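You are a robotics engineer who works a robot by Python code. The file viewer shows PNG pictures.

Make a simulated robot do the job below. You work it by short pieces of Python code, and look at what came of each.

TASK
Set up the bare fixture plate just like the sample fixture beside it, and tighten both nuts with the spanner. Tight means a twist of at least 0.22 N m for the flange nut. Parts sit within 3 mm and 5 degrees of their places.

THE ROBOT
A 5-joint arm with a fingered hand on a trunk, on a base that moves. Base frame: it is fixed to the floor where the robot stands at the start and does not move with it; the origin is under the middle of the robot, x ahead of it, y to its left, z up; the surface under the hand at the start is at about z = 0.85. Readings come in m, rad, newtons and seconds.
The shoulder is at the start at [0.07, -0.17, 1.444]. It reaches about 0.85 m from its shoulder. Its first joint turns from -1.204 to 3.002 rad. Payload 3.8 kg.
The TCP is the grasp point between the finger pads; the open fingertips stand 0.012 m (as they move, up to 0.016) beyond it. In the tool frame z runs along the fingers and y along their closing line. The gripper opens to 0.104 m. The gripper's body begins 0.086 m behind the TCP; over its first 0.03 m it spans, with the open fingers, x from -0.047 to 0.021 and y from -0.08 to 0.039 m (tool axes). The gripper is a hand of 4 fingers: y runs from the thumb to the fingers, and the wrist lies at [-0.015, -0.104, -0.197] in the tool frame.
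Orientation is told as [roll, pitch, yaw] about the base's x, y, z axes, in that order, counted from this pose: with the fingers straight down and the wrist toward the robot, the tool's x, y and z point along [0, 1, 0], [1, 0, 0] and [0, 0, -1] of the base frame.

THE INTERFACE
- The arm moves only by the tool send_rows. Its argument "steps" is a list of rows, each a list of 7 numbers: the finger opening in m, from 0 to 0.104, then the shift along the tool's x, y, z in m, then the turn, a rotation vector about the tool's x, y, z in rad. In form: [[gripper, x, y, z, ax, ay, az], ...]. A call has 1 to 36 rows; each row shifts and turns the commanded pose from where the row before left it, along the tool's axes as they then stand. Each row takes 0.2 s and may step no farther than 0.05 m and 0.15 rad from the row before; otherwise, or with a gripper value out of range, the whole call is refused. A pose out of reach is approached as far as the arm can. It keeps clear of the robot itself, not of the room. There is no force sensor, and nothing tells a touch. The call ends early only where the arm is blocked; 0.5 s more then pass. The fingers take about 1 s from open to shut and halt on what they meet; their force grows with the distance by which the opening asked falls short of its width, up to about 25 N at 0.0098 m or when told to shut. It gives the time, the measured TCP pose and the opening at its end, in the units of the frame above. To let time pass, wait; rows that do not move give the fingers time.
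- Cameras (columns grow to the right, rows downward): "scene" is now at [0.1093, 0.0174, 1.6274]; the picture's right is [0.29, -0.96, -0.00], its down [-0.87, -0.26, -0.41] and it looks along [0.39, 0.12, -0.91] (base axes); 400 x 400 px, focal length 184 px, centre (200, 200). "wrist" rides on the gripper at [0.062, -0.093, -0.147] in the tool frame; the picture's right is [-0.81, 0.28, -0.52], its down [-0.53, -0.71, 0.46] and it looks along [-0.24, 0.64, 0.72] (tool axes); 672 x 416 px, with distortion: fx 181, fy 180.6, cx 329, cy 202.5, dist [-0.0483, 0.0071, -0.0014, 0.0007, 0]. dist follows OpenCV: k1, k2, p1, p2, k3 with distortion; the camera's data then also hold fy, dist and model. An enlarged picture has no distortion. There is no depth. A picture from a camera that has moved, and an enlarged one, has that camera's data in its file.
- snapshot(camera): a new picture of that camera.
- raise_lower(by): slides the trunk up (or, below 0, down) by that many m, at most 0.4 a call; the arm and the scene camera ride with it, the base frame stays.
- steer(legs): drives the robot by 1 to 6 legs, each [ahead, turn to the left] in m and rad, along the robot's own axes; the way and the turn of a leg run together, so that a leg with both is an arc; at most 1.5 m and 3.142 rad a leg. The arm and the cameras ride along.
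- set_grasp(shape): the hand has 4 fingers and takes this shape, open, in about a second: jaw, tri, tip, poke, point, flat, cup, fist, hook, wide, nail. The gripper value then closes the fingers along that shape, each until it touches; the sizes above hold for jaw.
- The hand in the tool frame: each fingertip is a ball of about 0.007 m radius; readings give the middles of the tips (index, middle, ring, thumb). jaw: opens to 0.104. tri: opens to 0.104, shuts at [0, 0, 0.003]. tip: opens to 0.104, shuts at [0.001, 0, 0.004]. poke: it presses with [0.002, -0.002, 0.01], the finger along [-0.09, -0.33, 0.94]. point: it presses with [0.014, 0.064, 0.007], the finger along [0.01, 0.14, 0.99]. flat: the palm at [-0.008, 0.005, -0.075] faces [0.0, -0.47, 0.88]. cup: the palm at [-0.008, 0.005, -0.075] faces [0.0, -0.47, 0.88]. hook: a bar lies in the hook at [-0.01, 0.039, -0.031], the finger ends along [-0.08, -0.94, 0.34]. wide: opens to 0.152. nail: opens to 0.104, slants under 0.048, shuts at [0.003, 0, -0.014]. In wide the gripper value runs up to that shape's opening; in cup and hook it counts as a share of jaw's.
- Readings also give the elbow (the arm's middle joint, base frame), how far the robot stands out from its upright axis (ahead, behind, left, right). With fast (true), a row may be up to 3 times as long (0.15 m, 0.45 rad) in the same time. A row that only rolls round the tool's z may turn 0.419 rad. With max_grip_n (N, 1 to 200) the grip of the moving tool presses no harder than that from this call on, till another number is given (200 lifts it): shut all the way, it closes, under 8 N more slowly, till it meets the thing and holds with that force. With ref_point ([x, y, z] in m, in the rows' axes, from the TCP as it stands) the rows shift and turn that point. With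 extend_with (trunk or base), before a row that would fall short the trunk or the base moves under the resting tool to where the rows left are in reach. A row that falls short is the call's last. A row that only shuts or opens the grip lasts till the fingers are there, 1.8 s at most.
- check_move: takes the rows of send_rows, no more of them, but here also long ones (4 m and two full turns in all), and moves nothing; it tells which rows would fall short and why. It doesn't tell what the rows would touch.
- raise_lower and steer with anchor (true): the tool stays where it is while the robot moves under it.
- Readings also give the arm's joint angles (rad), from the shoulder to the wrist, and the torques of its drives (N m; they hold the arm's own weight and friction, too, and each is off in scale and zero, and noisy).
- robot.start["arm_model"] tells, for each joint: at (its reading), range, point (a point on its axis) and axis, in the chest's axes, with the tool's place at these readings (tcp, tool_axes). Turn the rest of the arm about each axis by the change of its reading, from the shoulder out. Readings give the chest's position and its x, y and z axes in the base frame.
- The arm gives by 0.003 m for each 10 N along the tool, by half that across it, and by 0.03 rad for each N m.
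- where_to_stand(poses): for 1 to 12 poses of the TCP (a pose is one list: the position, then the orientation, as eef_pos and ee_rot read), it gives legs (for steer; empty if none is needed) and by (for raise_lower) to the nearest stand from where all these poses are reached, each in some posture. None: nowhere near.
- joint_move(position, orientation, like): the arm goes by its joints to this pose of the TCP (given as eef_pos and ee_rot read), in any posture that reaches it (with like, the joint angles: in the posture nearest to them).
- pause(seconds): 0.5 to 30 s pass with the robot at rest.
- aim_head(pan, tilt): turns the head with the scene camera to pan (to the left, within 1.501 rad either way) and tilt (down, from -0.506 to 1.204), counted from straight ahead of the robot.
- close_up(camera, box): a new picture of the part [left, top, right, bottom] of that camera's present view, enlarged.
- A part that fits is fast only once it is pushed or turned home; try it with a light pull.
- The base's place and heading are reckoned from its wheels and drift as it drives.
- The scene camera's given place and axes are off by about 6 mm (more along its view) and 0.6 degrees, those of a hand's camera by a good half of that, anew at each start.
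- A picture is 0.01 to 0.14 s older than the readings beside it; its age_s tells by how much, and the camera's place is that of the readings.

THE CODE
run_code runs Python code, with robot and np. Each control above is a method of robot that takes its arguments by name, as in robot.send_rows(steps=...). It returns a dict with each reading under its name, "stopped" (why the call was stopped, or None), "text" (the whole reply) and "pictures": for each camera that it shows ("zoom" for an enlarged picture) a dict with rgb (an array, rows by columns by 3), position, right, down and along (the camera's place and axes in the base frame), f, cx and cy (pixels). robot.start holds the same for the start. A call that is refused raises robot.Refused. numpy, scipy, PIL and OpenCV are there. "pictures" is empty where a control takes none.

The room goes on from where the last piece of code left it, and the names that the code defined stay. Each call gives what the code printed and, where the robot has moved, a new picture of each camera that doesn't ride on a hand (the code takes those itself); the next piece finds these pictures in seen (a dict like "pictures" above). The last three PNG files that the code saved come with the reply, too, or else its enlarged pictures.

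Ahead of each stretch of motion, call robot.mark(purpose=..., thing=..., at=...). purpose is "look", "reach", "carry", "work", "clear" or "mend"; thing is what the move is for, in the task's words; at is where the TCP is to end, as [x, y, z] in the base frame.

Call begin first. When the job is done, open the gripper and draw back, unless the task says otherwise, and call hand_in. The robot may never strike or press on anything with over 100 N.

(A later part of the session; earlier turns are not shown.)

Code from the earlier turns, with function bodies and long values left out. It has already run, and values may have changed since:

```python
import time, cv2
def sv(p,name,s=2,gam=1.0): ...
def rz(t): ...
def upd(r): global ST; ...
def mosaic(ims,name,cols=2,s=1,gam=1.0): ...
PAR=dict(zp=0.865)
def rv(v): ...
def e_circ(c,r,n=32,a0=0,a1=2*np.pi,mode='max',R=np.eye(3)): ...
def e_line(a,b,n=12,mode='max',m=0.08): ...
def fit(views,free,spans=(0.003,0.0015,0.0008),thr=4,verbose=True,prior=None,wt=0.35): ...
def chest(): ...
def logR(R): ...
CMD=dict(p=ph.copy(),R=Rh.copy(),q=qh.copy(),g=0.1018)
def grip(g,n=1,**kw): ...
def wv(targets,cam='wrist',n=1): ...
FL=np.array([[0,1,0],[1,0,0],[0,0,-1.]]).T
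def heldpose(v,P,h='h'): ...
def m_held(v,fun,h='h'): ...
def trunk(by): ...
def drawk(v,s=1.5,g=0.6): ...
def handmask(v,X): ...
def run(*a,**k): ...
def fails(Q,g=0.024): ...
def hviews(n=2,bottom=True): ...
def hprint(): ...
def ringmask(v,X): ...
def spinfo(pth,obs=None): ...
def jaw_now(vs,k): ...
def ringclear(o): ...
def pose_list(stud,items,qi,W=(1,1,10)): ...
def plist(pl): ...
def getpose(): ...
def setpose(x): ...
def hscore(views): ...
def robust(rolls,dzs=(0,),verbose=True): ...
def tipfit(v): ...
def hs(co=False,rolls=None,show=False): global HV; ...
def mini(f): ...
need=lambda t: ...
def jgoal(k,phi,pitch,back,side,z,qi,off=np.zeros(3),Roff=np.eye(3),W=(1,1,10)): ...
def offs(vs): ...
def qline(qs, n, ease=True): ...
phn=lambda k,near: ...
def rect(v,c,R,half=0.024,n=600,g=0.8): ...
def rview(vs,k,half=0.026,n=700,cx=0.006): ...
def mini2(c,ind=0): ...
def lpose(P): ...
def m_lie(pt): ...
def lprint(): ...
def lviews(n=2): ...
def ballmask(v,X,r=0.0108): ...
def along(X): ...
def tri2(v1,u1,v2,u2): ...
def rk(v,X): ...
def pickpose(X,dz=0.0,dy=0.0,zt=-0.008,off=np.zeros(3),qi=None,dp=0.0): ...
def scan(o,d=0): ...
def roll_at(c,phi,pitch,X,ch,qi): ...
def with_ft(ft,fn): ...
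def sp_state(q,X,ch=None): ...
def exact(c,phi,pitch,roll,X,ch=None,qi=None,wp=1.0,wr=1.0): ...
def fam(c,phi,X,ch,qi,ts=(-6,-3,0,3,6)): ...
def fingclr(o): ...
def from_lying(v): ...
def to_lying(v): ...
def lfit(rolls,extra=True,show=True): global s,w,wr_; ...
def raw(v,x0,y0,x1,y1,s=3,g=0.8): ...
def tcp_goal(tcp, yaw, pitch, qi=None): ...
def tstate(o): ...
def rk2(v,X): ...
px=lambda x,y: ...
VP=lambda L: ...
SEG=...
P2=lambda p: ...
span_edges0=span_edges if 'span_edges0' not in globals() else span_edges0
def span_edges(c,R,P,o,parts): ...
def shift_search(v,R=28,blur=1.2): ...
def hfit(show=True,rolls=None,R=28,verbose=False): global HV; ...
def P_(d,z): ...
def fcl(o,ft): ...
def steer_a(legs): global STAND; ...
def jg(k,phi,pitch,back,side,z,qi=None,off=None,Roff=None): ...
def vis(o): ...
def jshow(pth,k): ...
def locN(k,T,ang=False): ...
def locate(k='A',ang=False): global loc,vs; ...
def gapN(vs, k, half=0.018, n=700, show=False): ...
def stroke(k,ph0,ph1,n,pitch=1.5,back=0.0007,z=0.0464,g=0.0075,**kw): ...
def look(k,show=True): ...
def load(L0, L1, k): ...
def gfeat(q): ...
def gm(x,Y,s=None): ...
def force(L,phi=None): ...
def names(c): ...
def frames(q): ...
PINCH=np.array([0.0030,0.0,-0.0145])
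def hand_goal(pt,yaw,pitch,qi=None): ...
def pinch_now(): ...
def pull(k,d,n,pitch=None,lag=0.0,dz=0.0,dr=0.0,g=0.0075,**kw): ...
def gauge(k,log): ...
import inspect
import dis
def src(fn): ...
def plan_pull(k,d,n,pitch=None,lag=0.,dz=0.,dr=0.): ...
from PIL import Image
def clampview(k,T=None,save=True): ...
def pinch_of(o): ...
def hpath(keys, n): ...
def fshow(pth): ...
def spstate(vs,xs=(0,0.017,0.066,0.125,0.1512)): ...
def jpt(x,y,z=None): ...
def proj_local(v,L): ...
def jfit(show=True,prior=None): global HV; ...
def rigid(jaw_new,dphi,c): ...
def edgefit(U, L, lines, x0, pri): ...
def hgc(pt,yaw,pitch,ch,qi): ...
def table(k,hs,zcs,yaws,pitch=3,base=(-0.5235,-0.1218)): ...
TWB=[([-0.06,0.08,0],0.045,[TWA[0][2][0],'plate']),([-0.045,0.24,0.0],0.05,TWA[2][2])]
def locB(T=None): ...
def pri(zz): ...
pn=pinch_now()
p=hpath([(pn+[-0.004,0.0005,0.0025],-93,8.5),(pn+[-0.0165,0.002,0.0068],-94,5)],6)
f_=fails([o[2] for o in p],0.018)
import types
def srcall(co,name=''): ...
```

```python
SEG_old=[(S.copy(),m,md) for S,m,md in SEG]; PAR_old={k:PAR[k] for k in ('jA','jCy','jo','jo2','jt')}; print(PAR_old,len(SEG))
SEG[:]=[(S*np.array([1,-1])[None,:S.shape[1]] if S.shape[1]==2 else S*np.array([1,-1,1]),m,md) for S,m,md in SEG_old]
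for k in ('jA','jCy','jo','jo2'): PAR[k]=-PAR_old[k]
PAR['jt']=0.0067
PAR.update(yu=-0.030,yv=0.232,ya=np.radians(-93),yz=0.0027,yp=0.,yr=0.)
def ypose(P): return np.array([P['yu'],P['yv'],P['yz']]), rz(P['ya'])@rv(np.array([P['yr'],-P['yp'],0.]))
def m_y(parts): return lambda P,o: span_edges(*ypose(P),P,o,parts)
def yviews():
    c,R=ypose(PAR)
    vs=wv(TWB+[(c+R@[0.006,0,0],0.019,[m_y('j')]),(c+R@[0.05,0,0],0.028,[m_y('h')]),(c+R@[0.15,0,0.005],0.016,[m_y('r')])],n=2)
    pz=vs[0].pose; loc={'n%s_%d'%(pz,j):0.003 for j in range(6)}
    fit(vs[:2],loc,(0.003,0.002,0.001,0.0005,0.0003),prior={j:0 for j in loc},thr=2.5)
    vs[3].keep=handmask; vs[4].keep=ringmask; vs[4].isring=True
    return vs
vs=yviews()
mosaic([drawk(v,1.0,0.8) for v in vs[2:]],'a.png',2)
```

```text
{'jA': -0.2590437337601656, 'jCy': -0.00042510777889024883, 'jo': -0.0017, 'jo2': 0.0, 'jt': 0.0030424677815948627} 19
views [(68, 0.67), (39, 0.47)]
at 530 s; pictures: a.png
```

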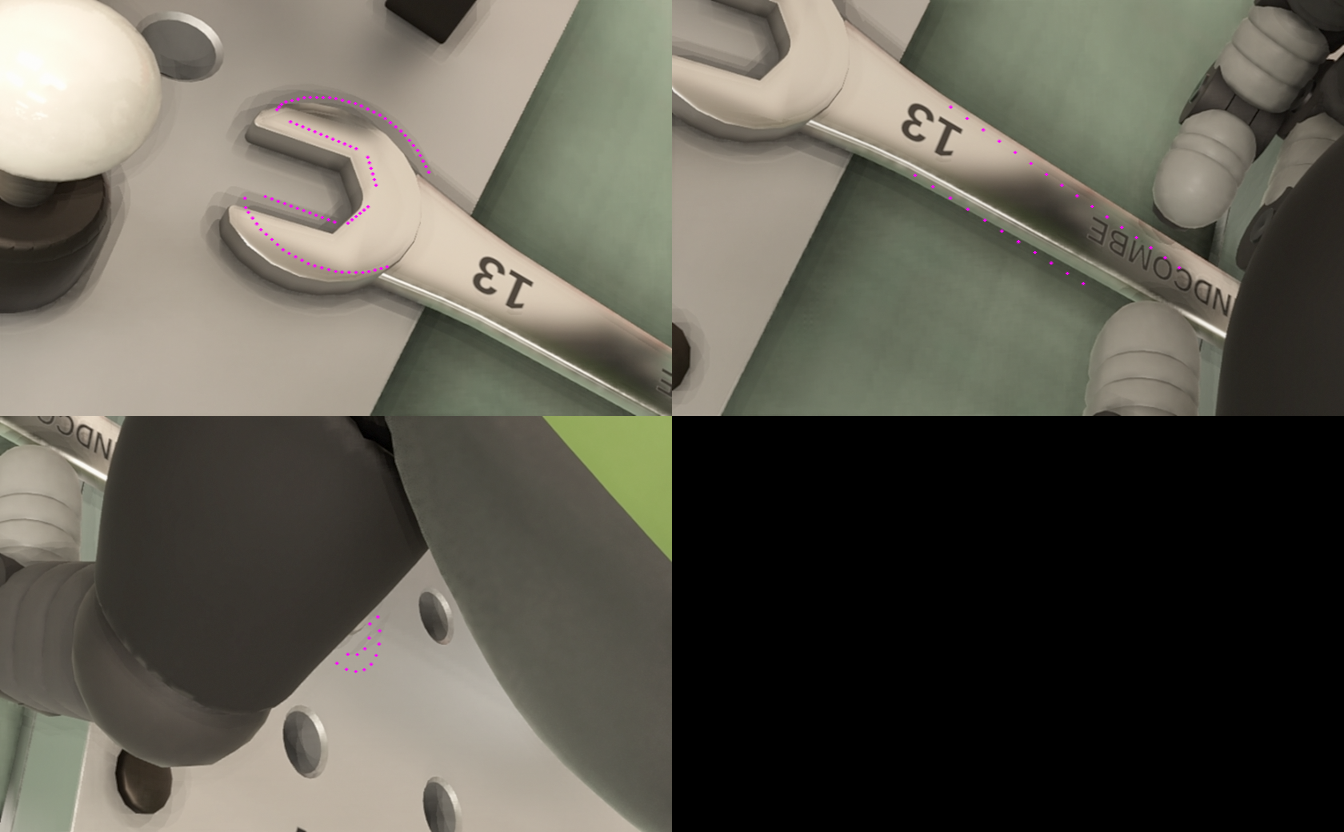

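```python
PAR.update(yu=-0.032,yv=0.234,ya=np.radians(-89.5))
fit(vs[2:4],{'yu':0.003,'yv':0.003,'ya':0.05},(0.002,0.001,0.0006,0.0003,0.0002),thr=2.0)
print(PAR['yu'],PAR['yv'],np.degrees(PAR['ya']))
mosaic([drawk(v,1.0,0.8) for v in vs[2:]],'a.png',2)
```

```text
views [(92, 0.5), (20, 0.48)]
yu=-32.50(0.03)  yv=233.14(0.04)  ya=-1547.35(1.03)
-0.032503893331395015 0.23314005387327916 -88.6567601165138
at 530 s; pictures: a.png
```

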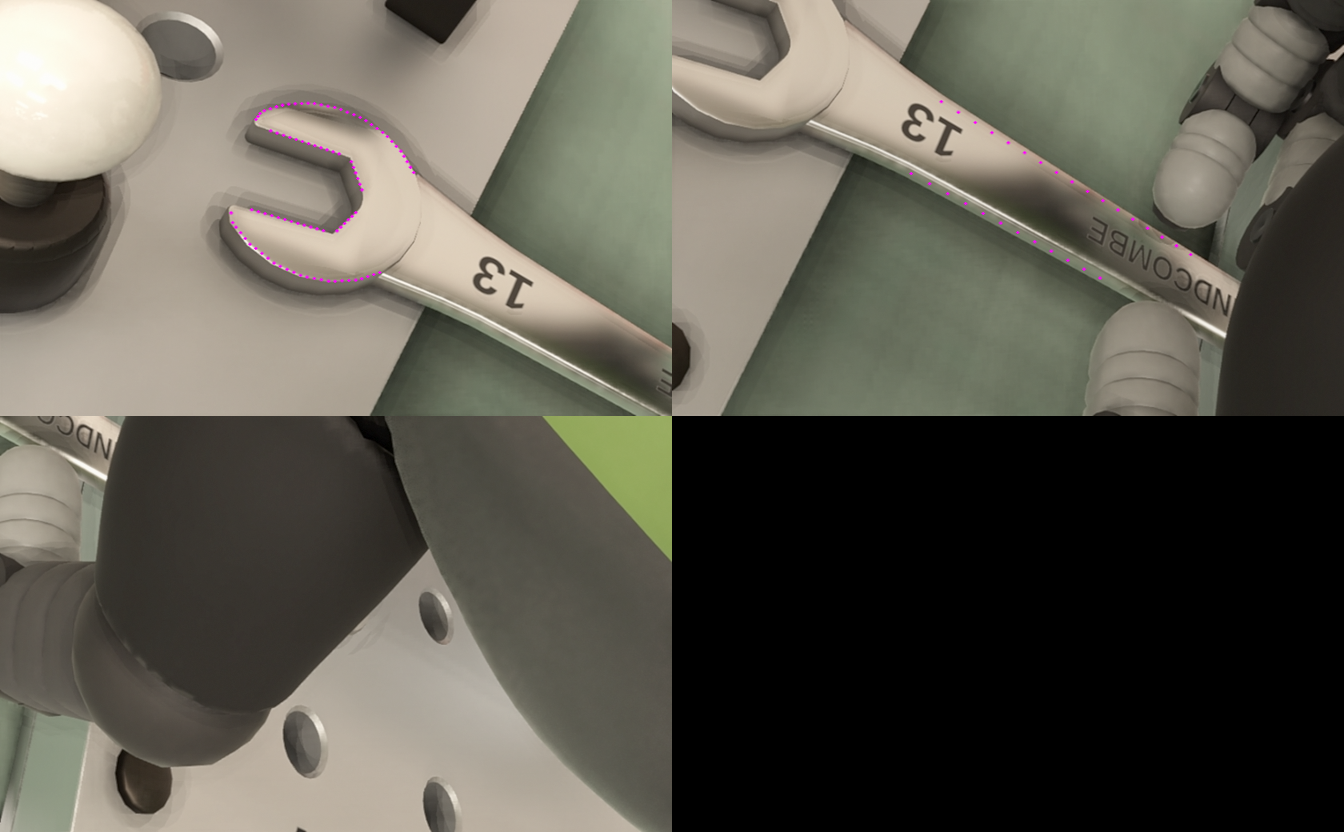

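```python
def held_from_y(v):
    c,R=ypose(PAR); p_,R_=v.toolb(PAR); j=R_.T@(c-p_); h=logR(R_.T@R@FL.T)
    PAR.update(hx=j[0],hy=j[1],hz=j[2],ha=h[0],hb=h[1],hc=h[2])
held_from_y(vs[0]); hprint(); OFF=offs(vs); print(OFF[0]*1e3, PINCH, pinch_now()*1e3)
p_,R_=vs[0].toolb(PAR); dv=(p_+R_@PINCH)-pinch_now(); print('vision - cmd at pinch',dv*1e3)
c,R=ypose(PAR); tg=c+R@[0.069,0,0]+[0,0,0.0001+0.00115]-dv*[1,1,1]
tg[0]-=0.0003
print(tg*1e3)
p=hpath([(np.array([tg[0]-0.0005,tg[1]-0.001,0.016]),-90,2.5),(tg,-88.7,-0.5)],5)
for o in p: print((pinch_of(o)*1e3).round(1),tstate(o)[1].round(1),o[2].round(3))
f_=fails([o[2] for o in p],0.018); print(f_)
if not f_[0]:
    robot.mark(purpose='reach',thing='spanner',at=[float(x) for x in p[-1][0]])
    run(p,0.018)
    vs=yviews(); fit(vs[2:4],{'yu':0.003,'yv':0.003,'ya':0.05},(0.001,0.0006,0.0003,0.0002),thr=2.0)
    held_from_y(vs[0]); hprint(); print(ST['fingertips'])
    mosaic([drawk(v,1.0,0.8) for v in vs[2:]],'a.png',2)
```

```text
jaw [76.97 -1.59 -4.73] pinch [6.54 4.67 1.71] yaw -5.08 pitch 5.20 roll 0.81
[-1.2266 -0.1238  0.1265] [ 0.003   0.     -0.0145] [-35.0049 160.5213  18.8125]
vision - cmd at pinch [-0.9903 -0.1089  0.2453]
[-30.1961 164.2679   3.7047]
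[-32.6 162.   17.9] [-91.8   3.8   2. ] [-0.119  0.69   2.015 -1.883  1.49 ]
[-30.7 163.3  15.8] [-89.9   2.4   2.8] [-0.148  0.704  2.025 -1.827  1.501]
[-30.4 163.9  12.1] [-89.2   1.    3. ] [-0.17   0.71   2.027 -1.786  1.521]
[-30.2 164.2   7.5] [-88.8   0.    3. ] [-0.186  0.712  2.023 -1.752  1.538]
[-30.2 164.3   3.7] [-88.7  -0.5   2.8] [-0.194  0.71   2.016 -1.732  1.548]
([], '')
t 531.1 bench mm [-30.1 160.  -12. ] err mm [-0.7 -1.4 -1.2] rot err [-2. -0. -3.] yaw 1.1 tilt 2.8 open 0.017 chest z 1.2876 tq [3.15, 9.42, 3.55, 0.13, 0.11]
views [(77, 0.85), (37, 0.47)]

views [(90, 0.54), (22, 1.88)]
yu=-32.50(0.03)  yv=233.12(0.04)  ya=-1538.67(1.36)
   jaw [ 72.67   0.18 -13.49] pinch [  1.68   1.06 -14.02] yaw -0.71 pitch -0.42 roll 2.81
[[0.0026, 0.0162, -0.0125], [-0.0076, -0.0039, -0.047], [-0.0253, -0.0074, -0.0551], [0.0029, -0.0171, -0.0145]]
at 531 s; pictures: scene, a.png
```

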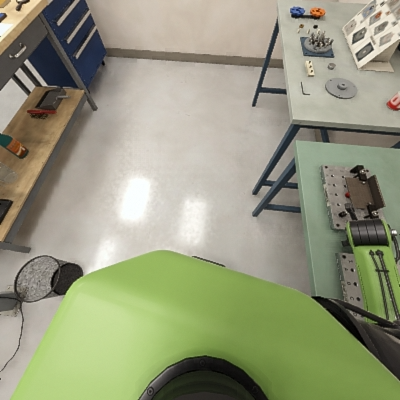

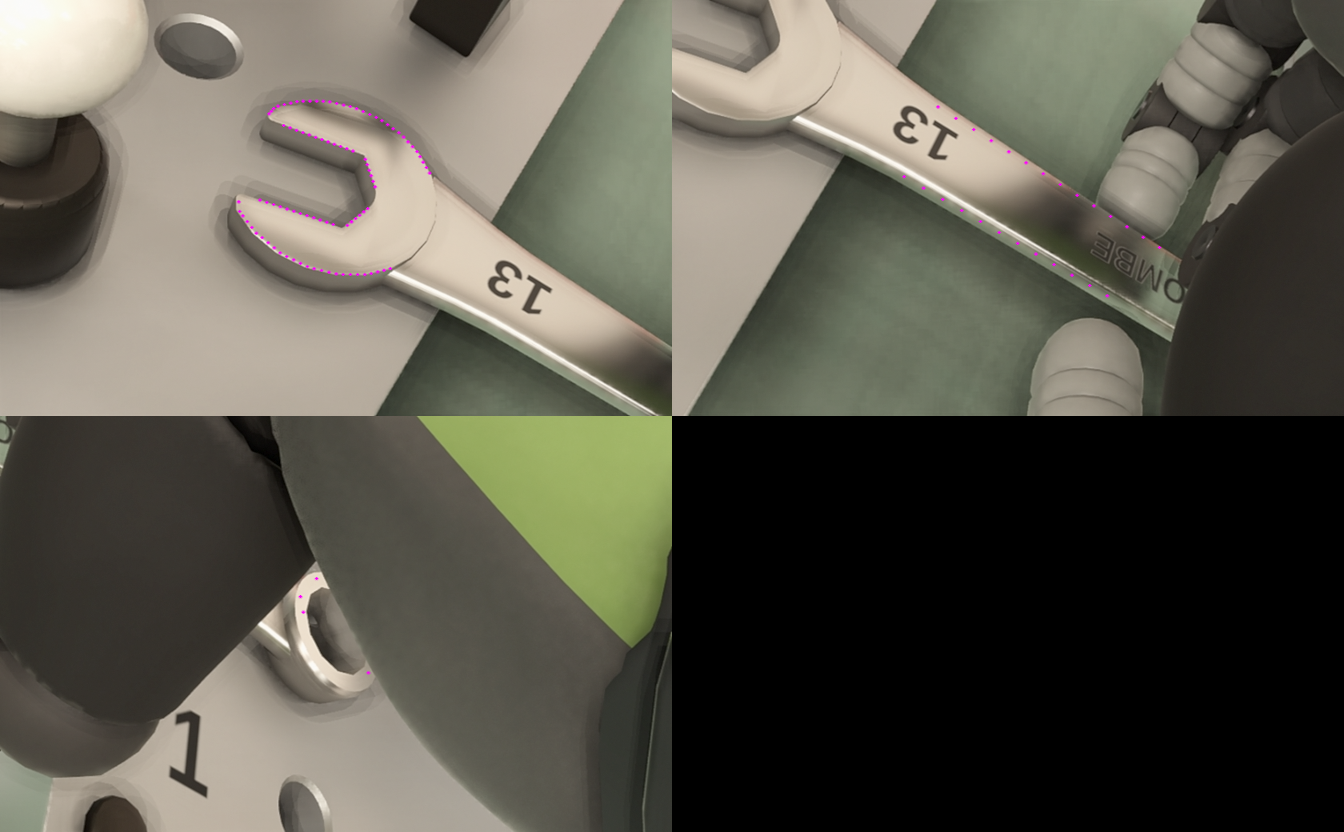

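```python
PAR['yp']=np.radians(0.3)
for jt in (0.003,0.0045):
    PAR['jt']=jt
    print(shift_search(vs[4],30))
PAR['jt']=0.004
fit([vs[2],vs[4]],{'yu':0.003,'yv':0.003,'ya':0.05,'jt':0.003},(0.002,0.001,0.0006,0.0003,0.0002),thr=2.0)
held_from_y(vs[0]); hprint()
mosaic([drawk(v,1.0,0.8) for v in vs[2:]],'a.png',2)
```

```text
[-4.  9.]
[-11.  10.]
views [(90, 0.55), (4, 1.33)]
yu=-32.48(0.03)  yv=233.11(0.04)  ya=-1535.03(1.39)  jt=3.38(0.18)
   jaw [ 72.66   0.19 -13.49] pinch [  1.68   1.35 -14.38] yaw -0.93 pitch -0.71 roll 2.81
at 531 s; pictures: a.png
```

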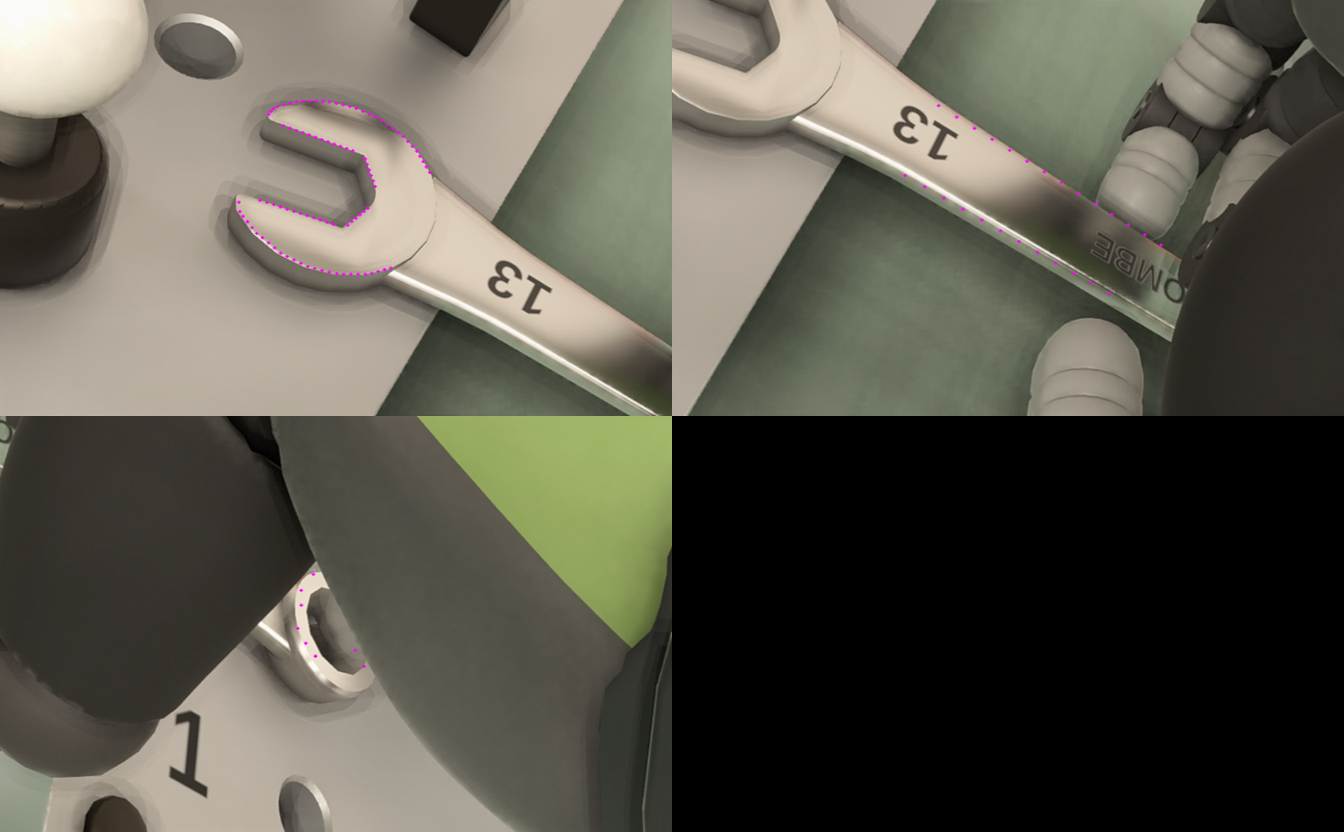

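```python
c,R=ypose(PAR); rc=c+R@[0.1512,0,0]; print(rc)
ims=[]
for zz in (0.0,0.007,0.0085):
    im=rect(vs[4],np.array([rc[0],rc[1],zz]),np.eye(3),0.018,660,0.9)
    for rr in (0.0102,0.0073):
        for t in np.linspace(0,2*np.pi,48): cv2.circle(im,(int(330+rr/0.018*330*np.cos(t)),int(330+rr/0.018*330*np.sin(t))),1,(255,0,255),-1)
    ims.append(im)
mosaic(ims,'a.png',3)
```

```text
[-0.0271  0.082   0.0035]
at 531 s; pictures: a.png
```

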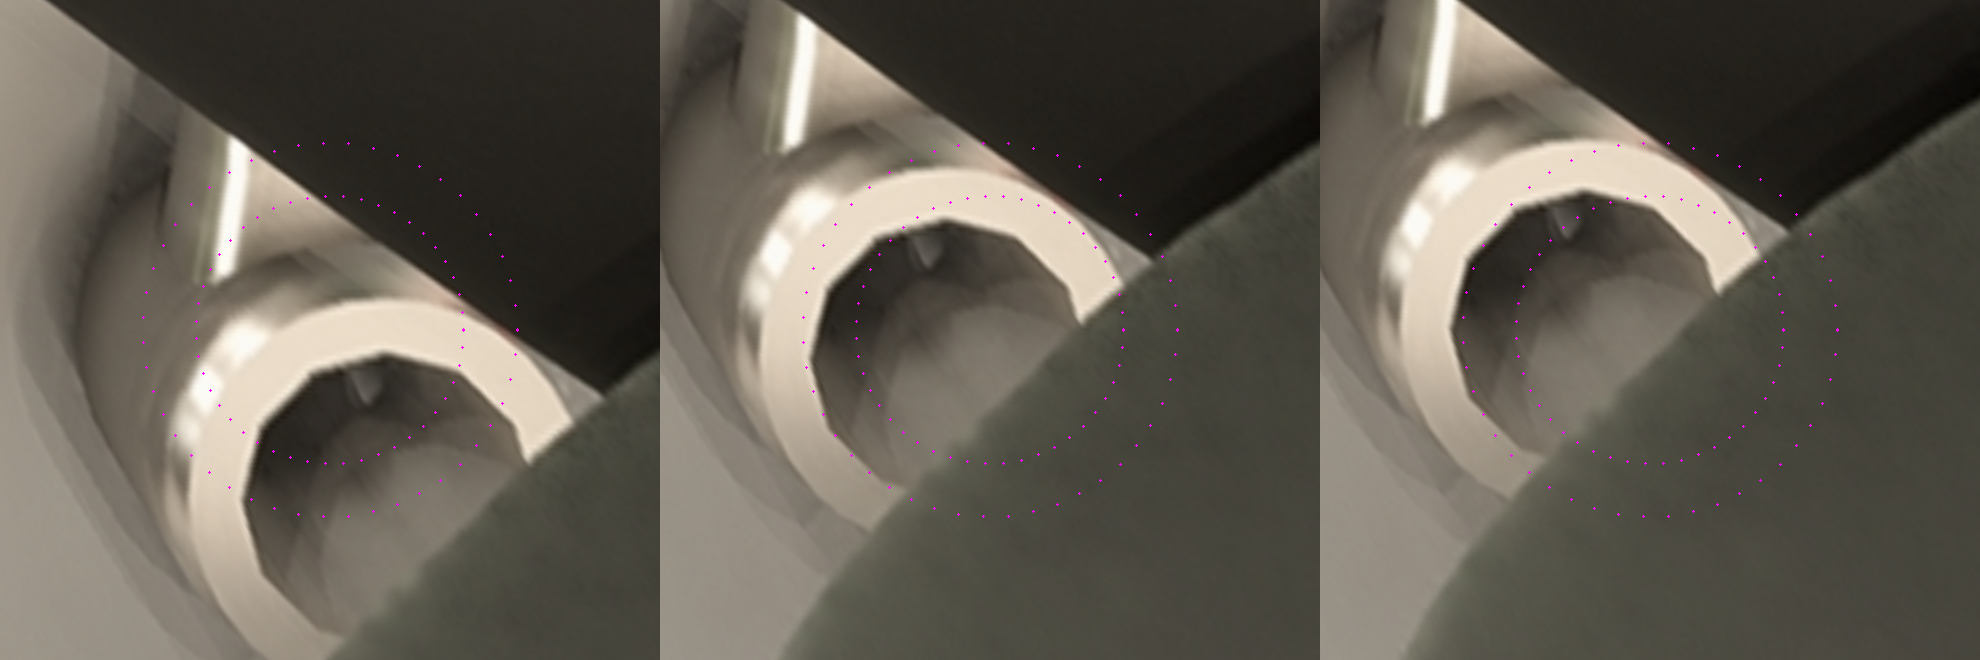

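```python
PAR.update(ya=np.radians(-89.28),yp=np.radians(0.57),yz=0.0028)
fit([vs[2]],{'yu':0.003,'yv':0.003},(0.0006,0.0003,0.0002),thr=2.0)
held_from_y(vs[0]); print('true-geometry pose'); hprint(); xt=getpose().copy()
for jt,jl in ((0.00304,0.1512),(0.00425,0.151)):
    PAR['jt']=jt; PAR['jL']=jl; setpose(xt); print(jt); hfit(show=True,verbose=True,rolls=[0,-2,2],R=12)
```

```text
views [(92, 0.62)]
yu=-32.58(0.03)  yv=233.10(0.04)
true-geometry pose
   jaw [ 72.66   0.1  -13.6 ] pinch [  1.67  -0.37 -14.9 ] yaw 0.38 pitch -1.05 roll 2.80
0.00304
   1.64 [  1.7  -0.4 -15.6   0.1  -1.3   2.2]
   1.64 [  1.7  -0.4 -15.6   0.1  -1.3   2.2]
   2.33 [  1.7   0.5 -13.6  -0.1  -0.5   1.9]
   jaw [ 72.69  -0.26 -13.99] pinch [  1.71  -0.43 -15.63] yaw 0.14 pitch -1.32 roll 2.21
   score 1.64 opening 0.017 [[2.6, 16.2, -12.5], [2.9, -17.1, -14.5]]
0.00425
   1.61 [  1.7  -0.3 -14.9   0.3  -1.2   1.9]
   1.62 [  1.7  -0.3 -14.9   0.3  -1.2   1.9]
   2.30 [  1.8   0.7 -12.8   0.1  -0.4   1.4]
   jaw [ 72.73   0.1  -13.48] pinch [  1.75  -0.31 -14.93] yaw 0.33 pitch -1.16 roll 1.89
   score 1.61 opening 0.017 [[2.6, 16.2, -12.5], [2.9, -17.1, -14.5]]
at 531 s; pictures: a.png
```

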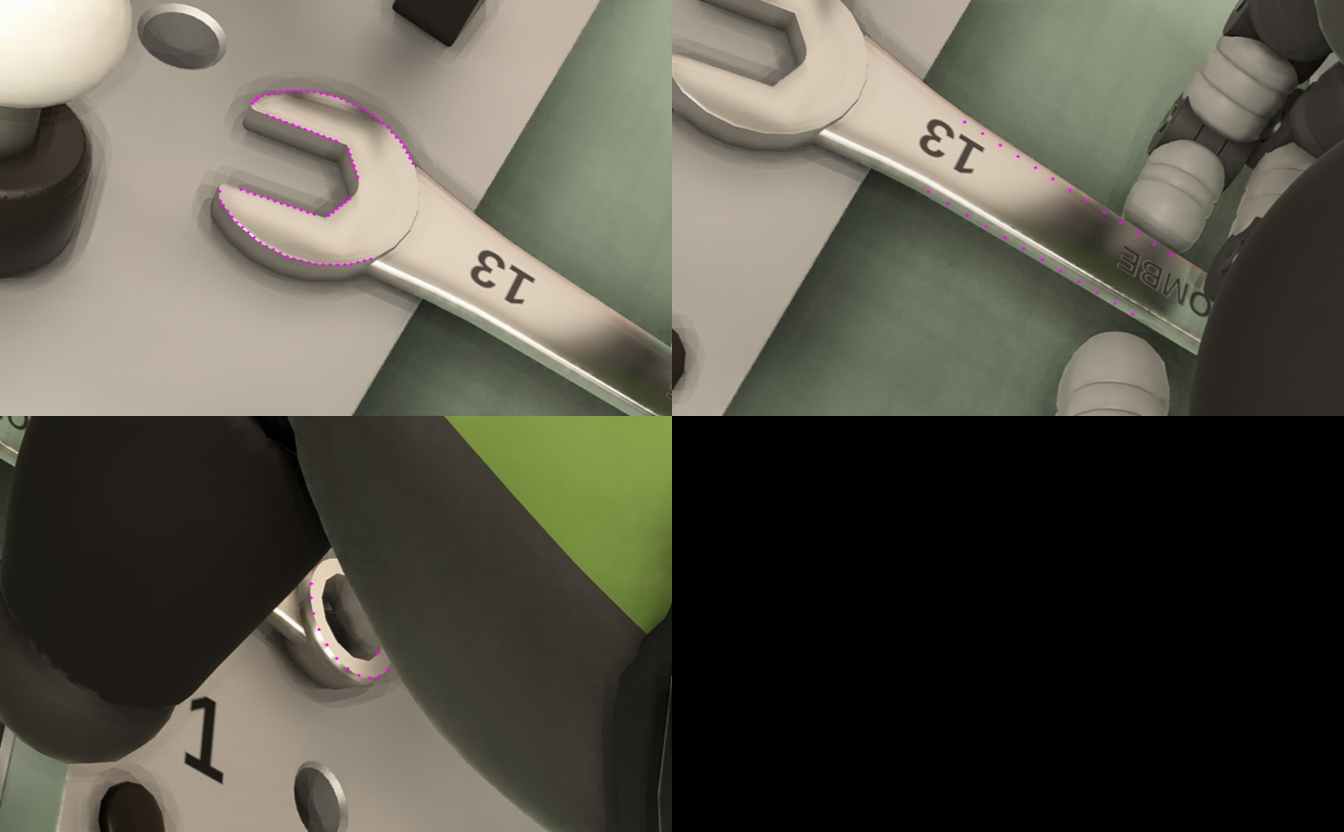

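```python
pn=pinch_now()
p=hpath([(pn+[0,0.0,0.0007],-88.9,0.0)],1)
f_=fails([o[2] for o in p],0.0138); print(f_)
if not f_[0]:
    run(p,0.0138)
    x=getpose().copy(); x[2]+=0.0008; x[4]+=0.5; setpose(x)
    hfit(show=False,verbose=True,rolls=[0,-2,2],R=12)
    vs=yviews(); x=getpose().copy(); held_from_y(vs[0]); hprint(); setpose(x)
```

```text
([], '')
t 531.8 bench mm [-29.9 161.5 -10.1] err mm [-0.6  0.2 -0. ] rot err [ 0. -1.  3.] yaw 1.3 tilt 2.8 open 0.0148 chest z 1.2876 tq [3.34, 8.57, 3.59, 0.0, 0.1]
   1.68 [  0.8  -1.1 -13.8   0.4  -0.8   1.8]
   1.68 [  0.7  -1.1 -13.9   0.4  -0.7   1.8]
   1.69 [  0.8  -1.1 -13.8   0.4  -0.8   1.7]
   jaw [ 71.75  -0.53 -12.88] pinch [  0.75  -1.08 -13.83] yaw 0.44 pitch -0.76 roll 1.76
   score 1.68 opening 0.0148 [[2.9, 12.7, -13.7], [2.9, -13.9, -15.9]]
views [(75, 0.73), (38, 0.33)]

   jaw [ 71.5   -0.17 -13.03] pinch [  0.51  -0.72 -13.85] yaw 0.44 pitch -0.66 roll 2.77
at 532 s; pictures: scene, 4773_zoom.png, 4774_zoom.png, 4775_zoom.png
```

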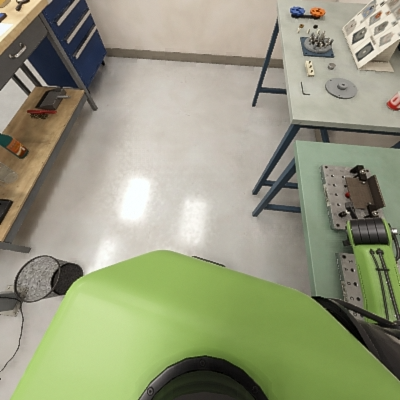

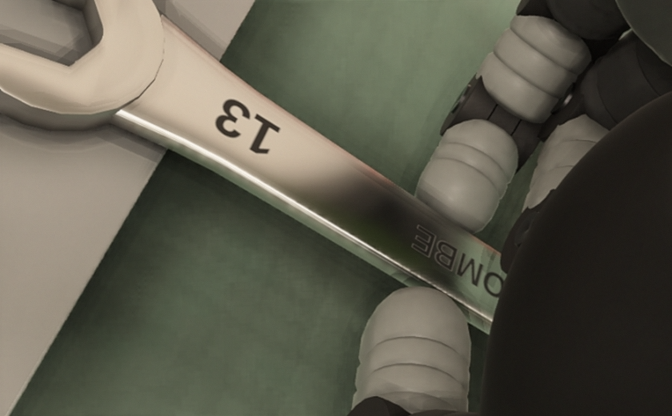

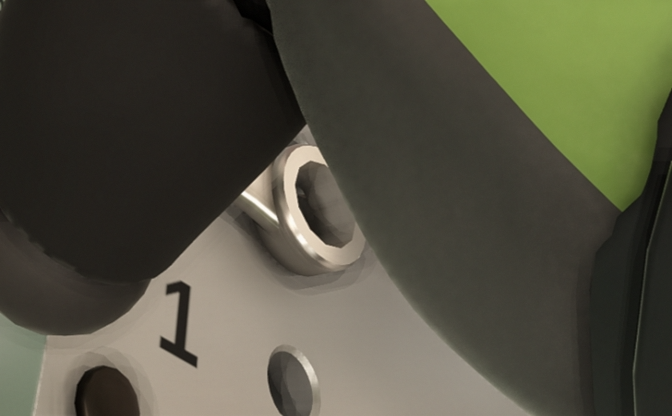

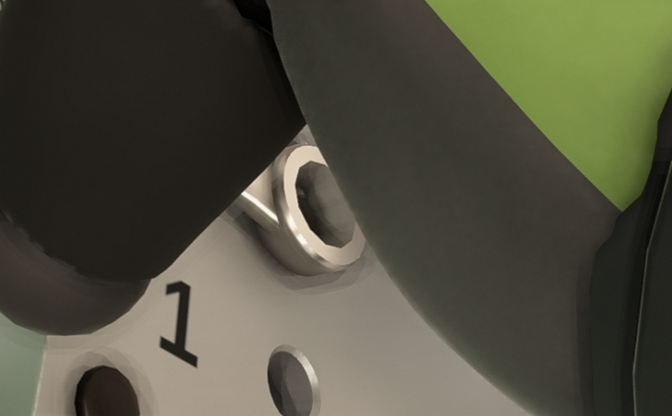

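```python
pn=pinch_now()
p=hpath([(pn+[-0.0002,0.0,-0.0004],-88.9,0.0)],1)
f_=fails([o[2] for o in p],0.0138); print(f_)
if not f_[0]:
    run(p,0.0138)
    hfit(show=False,verbose=True,rolls=[0,-2,2],R=12)
    vs=yviews(); x=getpose().copy(); held_from_y(vs[0]); hprint(); setpose(x)
```

```text
([], '')
t 532.5 bench mm [-30.8 161.2 -11. ] err mm [-1.2 -0.3 -0.4] rot err [1. 2. 4.] yaw 1.3 tilt 2.6 open 0.013 chest z 1.2876 tq [3.22, 8.35, 3.62, 0.04, 0.04]
   1.65 [  0.8  -1.2 -13.9   0.2  -0.7   1.8]
   1.65 [  0.8  -1.2 -13.9   0.2  -0.7   1.8]
   1.65 [  0.8  -1.2 -13.9   0.2  -0.7   1.8]
   jaw [ 71.79  -0.91 -12.99] pinch [  0.8   -1.21 -13.9 ] yaw 0.24 pitch -0.73 roll 1.79
   score 1.65 opening 0.013 [[2.9, 12.7, -13.7], [1.7, -14.2, -16.1]]
views [(74, 0.74), (38, 0.55)]

   jaw [ 71.88   0.49 -12.99] pinch [  0.89  -0.07 -13.86] yaw 0.45 pitch -0.70 roll 2.59
at 532 s; pictures: scene, 4801_zoom.png, 4802_zoom.png, 4803_zoom.png
```

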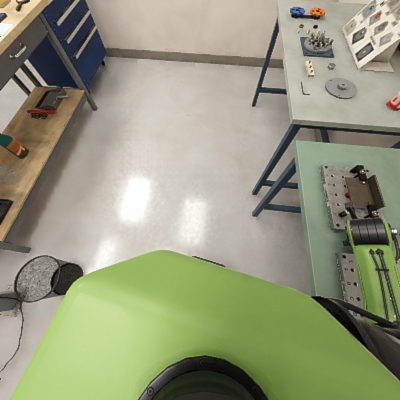

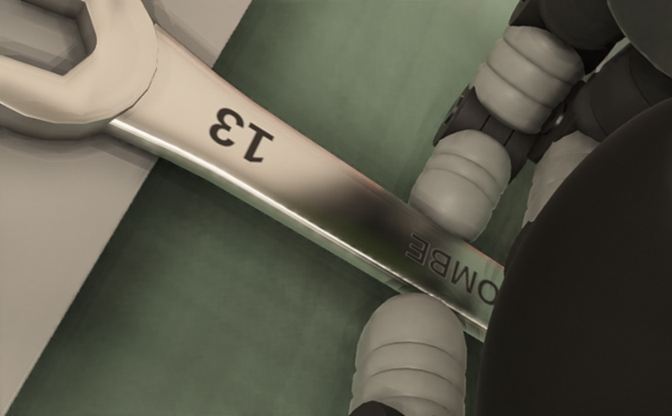

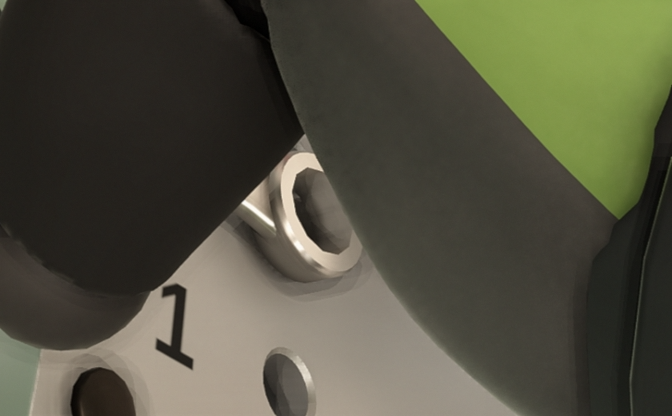

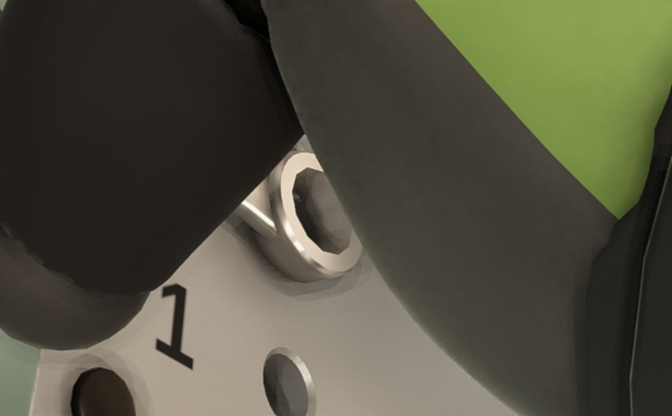

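```python
pn=pinch_now()
p=hpath([(pn+[0.0002,0.0,-0.0005],-88.9,0.0)],1)
f_=fails([o[2] for o in p],0.0138); print(f_)
if not f_[0]:
    run(p,0.0138)
    hfit(show=False,verbose=True,rolls=[0,-2,2],R=12)
    vs=yviews(); x=getpose().copy(); held_from_y(vs[0]); hprint(); setpose(x)
    Image.new('RGB',(8,8)).save('n.png')
```

```text
([], '')
t 533.2 bench mm [-30.9 161.4 -10.6] err mm [-1.5  0.   0.4] rot err [-0.  1.  3.] yaw 1.3 tilt 2.6 open 0.0132 chest z 1.2876 tq [3.42, 9.15, 3.71, 0.06, 0.08]
   1.69 [  1.   -1.4 -15.2   0.2  -0.7   1.9]
   1.70 [  1.   -1.4 -15.2   0.2  -0.7   1.8]
   2.31 [  1.1  -1.5 -14.3   0.8  -0.6   1.3]
   jaw [ 72.03  -1.09 -14.34] pinch [  1.04  -1.38 -15.21] yaw 0.23 pitch -0.70 roll 1.87
   score 1.69 opening 0.0132 [[3.7, 14.4, -14.1], [1.8, -14.5, -15.9]]
views [(74, 0.85), (38, 0.5)]

   jaw [ 72.09   0.32 -14.31] pinch [  1.1   -0.21 -15.11] yaw 0.43 pitch -0.64 roll 2.58
at 533 s; pictures: scene, n.png
```

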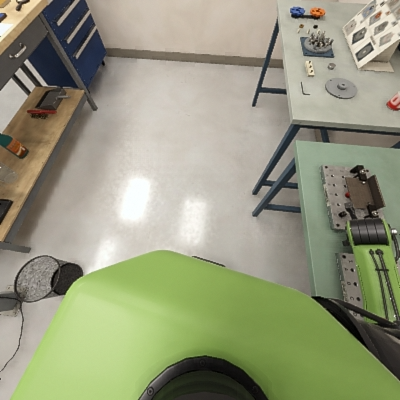

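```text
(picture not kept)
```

```python
def nudge(dz,g=0.0138,du=0.):
    pn=pinch_now()
    p=hpath([(pn+[du,0.0,dz],-88.9,0.0)],1)
    run(p,g)
    hfit(show=False,verbose=False,rolls=[0,-2,2],R=22)
    vs=yviews(); x=getpose().copy(); held_from_y(vs[0]); hprint(); setpose(x)
    Image.new('RGB',(8,8)).save('n.png'); print(pinch_now()*1e3)
    return vs
vs=nudge(0.0006)
```

```text
t 533.7 bench mm [-29.3 160.3 -11. ] err mm [ 0.1 -1.  -0.4] rot err [-1.  1.  2.] yaw 1.2 tilt 2.6 open 0.0147 chest z 1.2876 tq [3.61, 9.33, 3.75, -0.04, 0.07]
   jaw [ 72.1   -1.36 -13.38] pinch [  1.11  -1.61 -14.26] yaw 0.20 pitch -0.71 roll 1.80
   score 1.71 opening 0.0147 [[2.5, 14.5, -13.9], [2.6, -14.5, -15.1]]
views [(76, 0.76), (38, 0.49)]

   jaw [ 72.17   0.04 -13.43] pinch [  1.17  -0.49 -14.22] yaw 0.42 pitch -0.64 roll 2.70
[-30.0581 164.3496   4.0532]
at 534 s; pictures: scene, n.png
```

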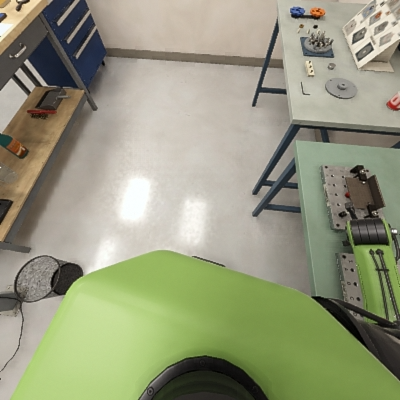

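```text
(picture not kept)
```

```python
grip(0.0075,max_grip_n=3)
hfit(show=True,verbose=True,rolls=[0,-3,3],R=22)
```

```text
t 534.8 bench mm [-29.2 160.3 -11.1] err mm [ 0.1 -1.1 -0.7] rot err [-1.  1.  2.] yaw 1.2 tilt 2.6 open 0.0124 chest z 1.2876 tq [3.51, 9.31, 3.59, 0.02, 0.05]
tips [[3.2, 12.6, -13.7], [-8.9, -4.7, -52.2], [-24.5, -5.9, -59.7], [2.1, -12.5, -16.2]]
   1.70 [  1.2  -0.9 -14.5  -0.1  -0.6   2.6]
   1.73 [  1.2  -0.9 -14.4  -0.1  -0.6   2.6]
   3.08 [  1.1  -0.4 -14.8  -0.   -0.7  -1.7]
   jaw [ 72.17  -1.03 -13.76] pinch [  1.18  -0.91 -14.45] yaw -0.09 pitch -0.56 roll 2.60
   score 1.70 opening 0.0124 [[3.2, 12.6, -13.7], [2.1, -12.5, -16.2]]
at 535 s; pictures: scene, a.png
```

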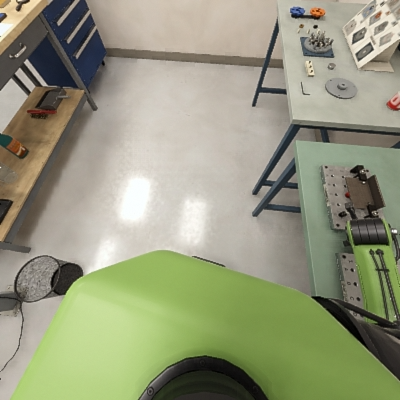

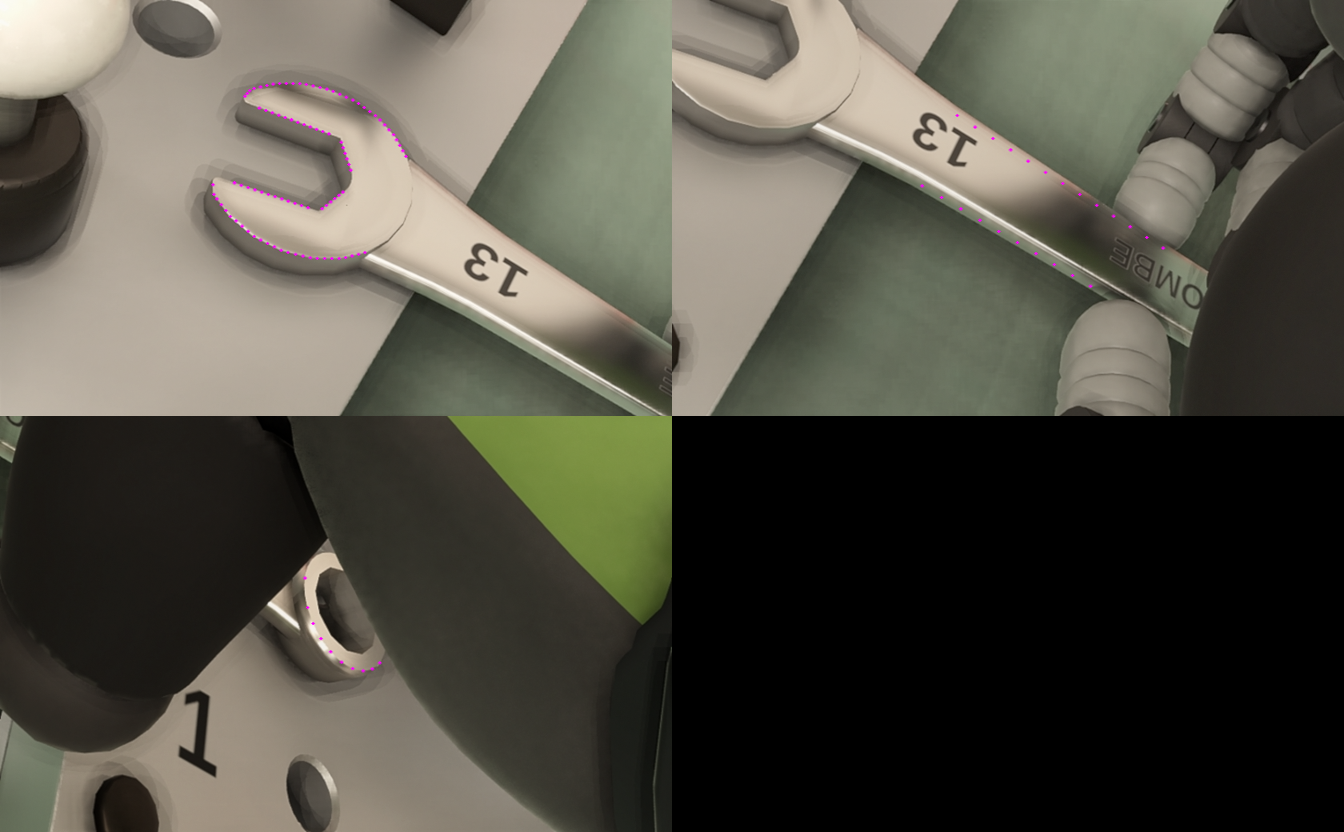

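```python
robot.mark(purpose='carry',thing='spanner to the first flange nut',at=[float(x) for x in CMD['p']+[0,0,0.19]])
trunk(0.02)
hfit(show=False,verbose=True,rolls=[0,-3,3],R=35); Image.new('RGB',(8,8)).save('n.png')
```

```text
t 535.8 bench mm [-28.8 160.7   9.5] err mm [ 0.7 -0.7  0.3] rot err [ 1. -2.  1.] yaw 1.1 tilt 2.9 open 0.0113 chest z 1.3038 tq [3.22, 9.4, 3.86, -0.04, 0.13]
   1.78 [  1.2  -1.  -13.5  -1.2  -1.7   2.1]
   1.78 [  1.2  -1.  -13.5  -1.2  -1.7   2.1]
   3.20 [  1.3  -1.6 -13.3  -1.3  -1.6   6.2]
   jaw [ 72.13  -2.54 -11.38] pinch [  1.18  -0.99 -13.49] yaw -1.25 pitch -1.70 roll 2.12
   score 1.78 opening 0.0113 [[3.2, 12.6, -13.7], [1.5, -13.4, -15.3]]
at 536 s; pictures: scene, n.png
```

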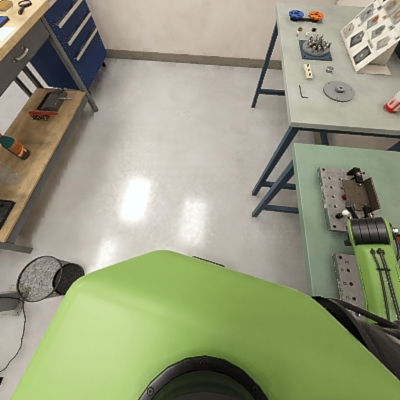

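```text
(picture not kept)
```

```python
print(ST['trunk travel left (down, up)'], ST['chest position'])
trunk(ST['trunk travel left (down, up)'][1]-0.004)
hfit(show=False,verbose=True,rolls=[0,-3,3],R=35); Image.new('RGB',(8,8)).save('n.png'); print(ST['trunk travel left (down, up)'], ST['chest position'], chest()[0], pinch_now())
```

```text
[-0.758, 0.182] [-0.1359, -0.1534, 1.3038]
t 538.4 bench mm [-29.  161.1 186.7] err mm [ 0.6 -0.3 -0.5] rot err [1. 0. 3.] yaw 1.2 tilt 2.8 open 0.0113 chest z 1.4822 tq [4.15, 9.75, 4.07, -0.04, 0.04]
   1.87 [  1.1  -1.1 -13.6  -1.6  -4.1   2.7]
   3.11 [ 1.3 -0.6 -6.9  0.5 -2.5 -0.8]
   3.38 [ 1.4 -0.8 -5.3  3.  -4.8 -4.3]
   jaw [71.93 -3.05 -8.49] pinch [  1.14  -1.1  -13.62] yaw -1.58 pitch -4.14 roll 2.66
   score 1.87 opening 0.0113 [[3.2, 12.6, -13.7], [1.5, -13.4, -15.3]]
[-0.936, 0.004] [-0.1357, -0.1528, 1.4822] [-0.1357 -0.1528  1.4822] [-0.0303  0.1644  0.2017]
at 538 s; pictures: scene, n.png
```

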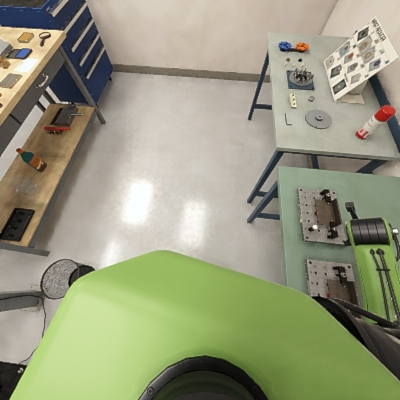

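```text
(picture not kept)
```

```python
SIDE=0.0
PAR['kAa']=np.radians(-38.3); PH=phn('A',-143); print(PH)
xnow=getpose().copy(); x=xnow.copy(); x[4]-=2.3; setpose(x)
OFF=(np.array([-0.001,0.0003,-0.0002]),np.eye(3))
og=jg('A',PH,0,0.0012,SIDE,0.0585,qi=np.array([-0.2,0.52,1.55,-1.75,2.35])); png=pinch_of(og); ag=tstate(og)[1]; print(png,ag,og[2])
p=hpath([(np.array([-0.033,0.095,0.135]),-117,-4),(png+[0.0005,0.006,0.02],ag[0]+3,ag[1]),(png,ag[0],ag[1])],11)
jshow(p,'A'); spinfo(p[-4:])
f_=fails([o[2] for o in p],0.0075); print(f_)
```

```text
-143.14211265376804
[-0.0347  0.0362  0.0598] [-144.5874   -6.4777    1.114 ] [-0.2755  0.5336  1.6299 -1.7715  2.4205]
back -153.7 side -14.5 z 185.6 phi -90.7 pitch 6.0 roll -0.3 jawtilt -1.8 | ring bottom 194.7, 157 from ball | finger flange 164.0 other 134.9 [-0.2   0.7   2.01 -1.76  1.59]
back -140.6 side -23.2 z 176.2 phi -94.8 pitch 5.3 roll -0.8 jawtilt -2.2 | ring bottom 183.5, 145 from ball | finger flange 148.5 other 130.7 [-0.22  0.7   2.   -1.77  1.67]
back -123.9 side -31.2 z 164.7 phi -100.0 pitch 4.5 roll -1.4 jawtilt -2.5 | ring bottom 170.0, 132 from ball | finger flange 130.5 other 124.7 [-0.24  0.68  1.98 -1.78  1.76]
back -104.2 side -37.1 z 151.7 phi -105.9 pitch 3.7 roll -1.8 jawtilt -2.7 | ring bottom 154.7, 119 from ball | finger flange 111.2 other 106.6 [-0.27  0.67  1.96 -1.78  1.86]
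back -82.8 side -39.4 z 137.7 phi -112.3 pitch 2.8 roll -2.2 jawtilt -2.8 | ring bottom 138.5, 108 from ball | finger flange 92.3 other 89.5 [-0.28  0.65  1.92 -1.79  1.97]
back -60.5 side -37.4 z 123.4 phi -119.2 pitch 2.0 roll -2.3 jawtilt -2.7 | ring bottom 121.9, 97 from ball | finger flange 76.2 other 75.1 [-0.3   0.63  1.88 -1.8   2.08]
back -37.6 side -29.9 z 109.9 phi -127.0 pitch 1.1 roll -1.9 jawtilt -2.1 | ring bottom 106.1, 89 from ball | finger flange 65.6 other 66.4 [-0.3   0.61  1.84 -1.81  2.2 ]
back -19.0 side -19.0 z 96.6 phi -134.0 pitch 0.4 roll -1.3 jawtilt -1.4 | ring bottom 90.9, 84 from ball | finger flange 58.0 other 57.1 [-0.3   0.59  1.78 -1.82  2.3 ]
back -7.4 side -9.0 z 83.1 phi -139.0 pitch 0.0 roll -0.9 jawtilt -0.9 | ring bottom 76.5, 81 from ball | finger flange 52.4 other 43.3 [-0.29  0.57  1.73 -1.82  2.37]
back -1.6 side -3.1 z 69.8 phi -141.8 pitch 0.0 roll -1.0 jawtilt -1.0 | ring bottom 63.1, 81 from ball | finger flange 48.9 other 29.9 [-0.28  0.55  1.67 -1.8   2.4 ]
back 1.2 side 0.0 z 58.5 phi -143.1 pitch 0.0 roll -1.4 jawtilt -1.3 | ring bottom 51.8, 80 from ball | finger flange 47.3 other 18.5 [-0.28  0.53  1.63 -1.77  2.42]
tcp [-35.  54.  84.] jaw [ 13.5 105.5  96.8] phi -134.0 pitch 0.4 roll -1.3 clr 45 57 [-0.3   0.59  1.78 -1.82  2.3 ]
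tcp [-35.  43.  70.] jaw [17.5 90.8 83.3] phi -139.0 pitch 0.0 roll -0.9 clr 30 43 [-0.29  0.57  1.73 -1.82  2.37]
tcp [-35.  38.  56.] jaw [19.3 82.8 70. ] phi -141.8 pitch 0.0 roll -1.0 clr 16 29 [-0.28  0.55  1.67 -1.8   2.4 ]
tcp [-36.  35.  45.] jaw [20.  78.6 58.7] phi -143.1 pitch 0.0 roll -1.4 clr 10 18 [-0.28  0.53  1.63 -1.77  2.42]
([], '')
at 538 s; pictures: scene
```

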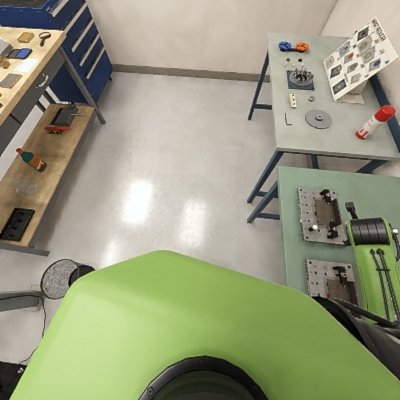

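```python
def hpath(keys,n,e=0.5):
    from scipy.interpolate import PchipInterpolator
    a0=tstate([CMD['p'],CMD['R']])[1]
    K=np.array([np.r_[pinch_now(),a0[0],a0[1]]]+[np.r_[k[0],k[1],k[2]] for k in keys])
    d=np.r_[0,np.cumsum(np.linalg.norm(np.diff(K*[1,1,1,0.0008,0.0008],axis=0),axis=1))]
    f=PchipInterpolator(d/d[-1],K); t=np.linspace(0,1,n+1)[1:]; t=(1-e)*t+e*(3*t*t-2*t**3)
    q=CMD['q'];pth=[]
    for x in f(t):
        o=hand_goal(x[:3],x[3],x[4],q); q=o[2]; pth.append(o)
    return pth
png=png+[0,0,0.001]
p=hpath([(np.array([-0.033,0.095,0.135]),-117,-4),(png+[0.0005,0.006,0.02],ag[0]+3,ag[1]),(png,ag[0],ag[1])],12,0.8)
print([round(float(np.linalg.norm(logR(a[1].T@b[1]))),3) for a,b in zip(p[:-1],p[1:])])
f_=fails([o[2] for o in p],0.0075); print(f_)
if not f_[0]:
    robot.mark(purpose='carry',thing='spanner to the first flange nut',at=[float(x) for x in p[-1][0]])
    run(p,0.0075)
    hfit(show=True,verbose=True,rolls=[0,-3,3],R=35); vs=locate('A'); jaw_now(vs,'A'); rview(vs,'A'); OFF=offs(vs)
```

```text
[0.058, 0.08, 0.098, 0.111, 0.119, 0.135, 0.137, 0.107, 0.063, 0.031, 0.013]
([], '')
t 541.0 bench mm [-36.   35.7  46.6] err mm [-0.4  0.6  0.5] rot err [ 3. -1.  2.] yaw -54.6 tilt 6.7 open 0.0113 chest z 1.4823 tq [1.14, 8.3, 3.75, -0.39, 0.11]
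   1.48 [  1.2  -1.  -13.4  -1.8  -4.5   2. ]
   1.48 [  1.2  -1.  -13.4  -1.8  -4.5   2. ]
   1.48 [  1.2  -1.  -13.4  -1.8  -4.5   2. ]
   jaw [71.92 -3.18 -7.79] pinch [  1.17  -1.01 -13.39] yaw -1.76 pitch -4.52 roll 1.96
   score 1.48 opening 0.0113 [[3.2, 12.6, -13.7], [1.5, -13.4, -15.3]]
views [(77, 0.43), (41, 0.31), (19, 0.28), (18, 1.63)]

jaw from nut: back 1.34 side -0.28 z 62.47 | phi -142.84 nut -38.30 nut-jaw -0.30 pitch -2.0 roll -0.6 | vision-reading [-0.7 -0.4  0. ]
at 541 s; pictures: scene, a.png, r.png
```

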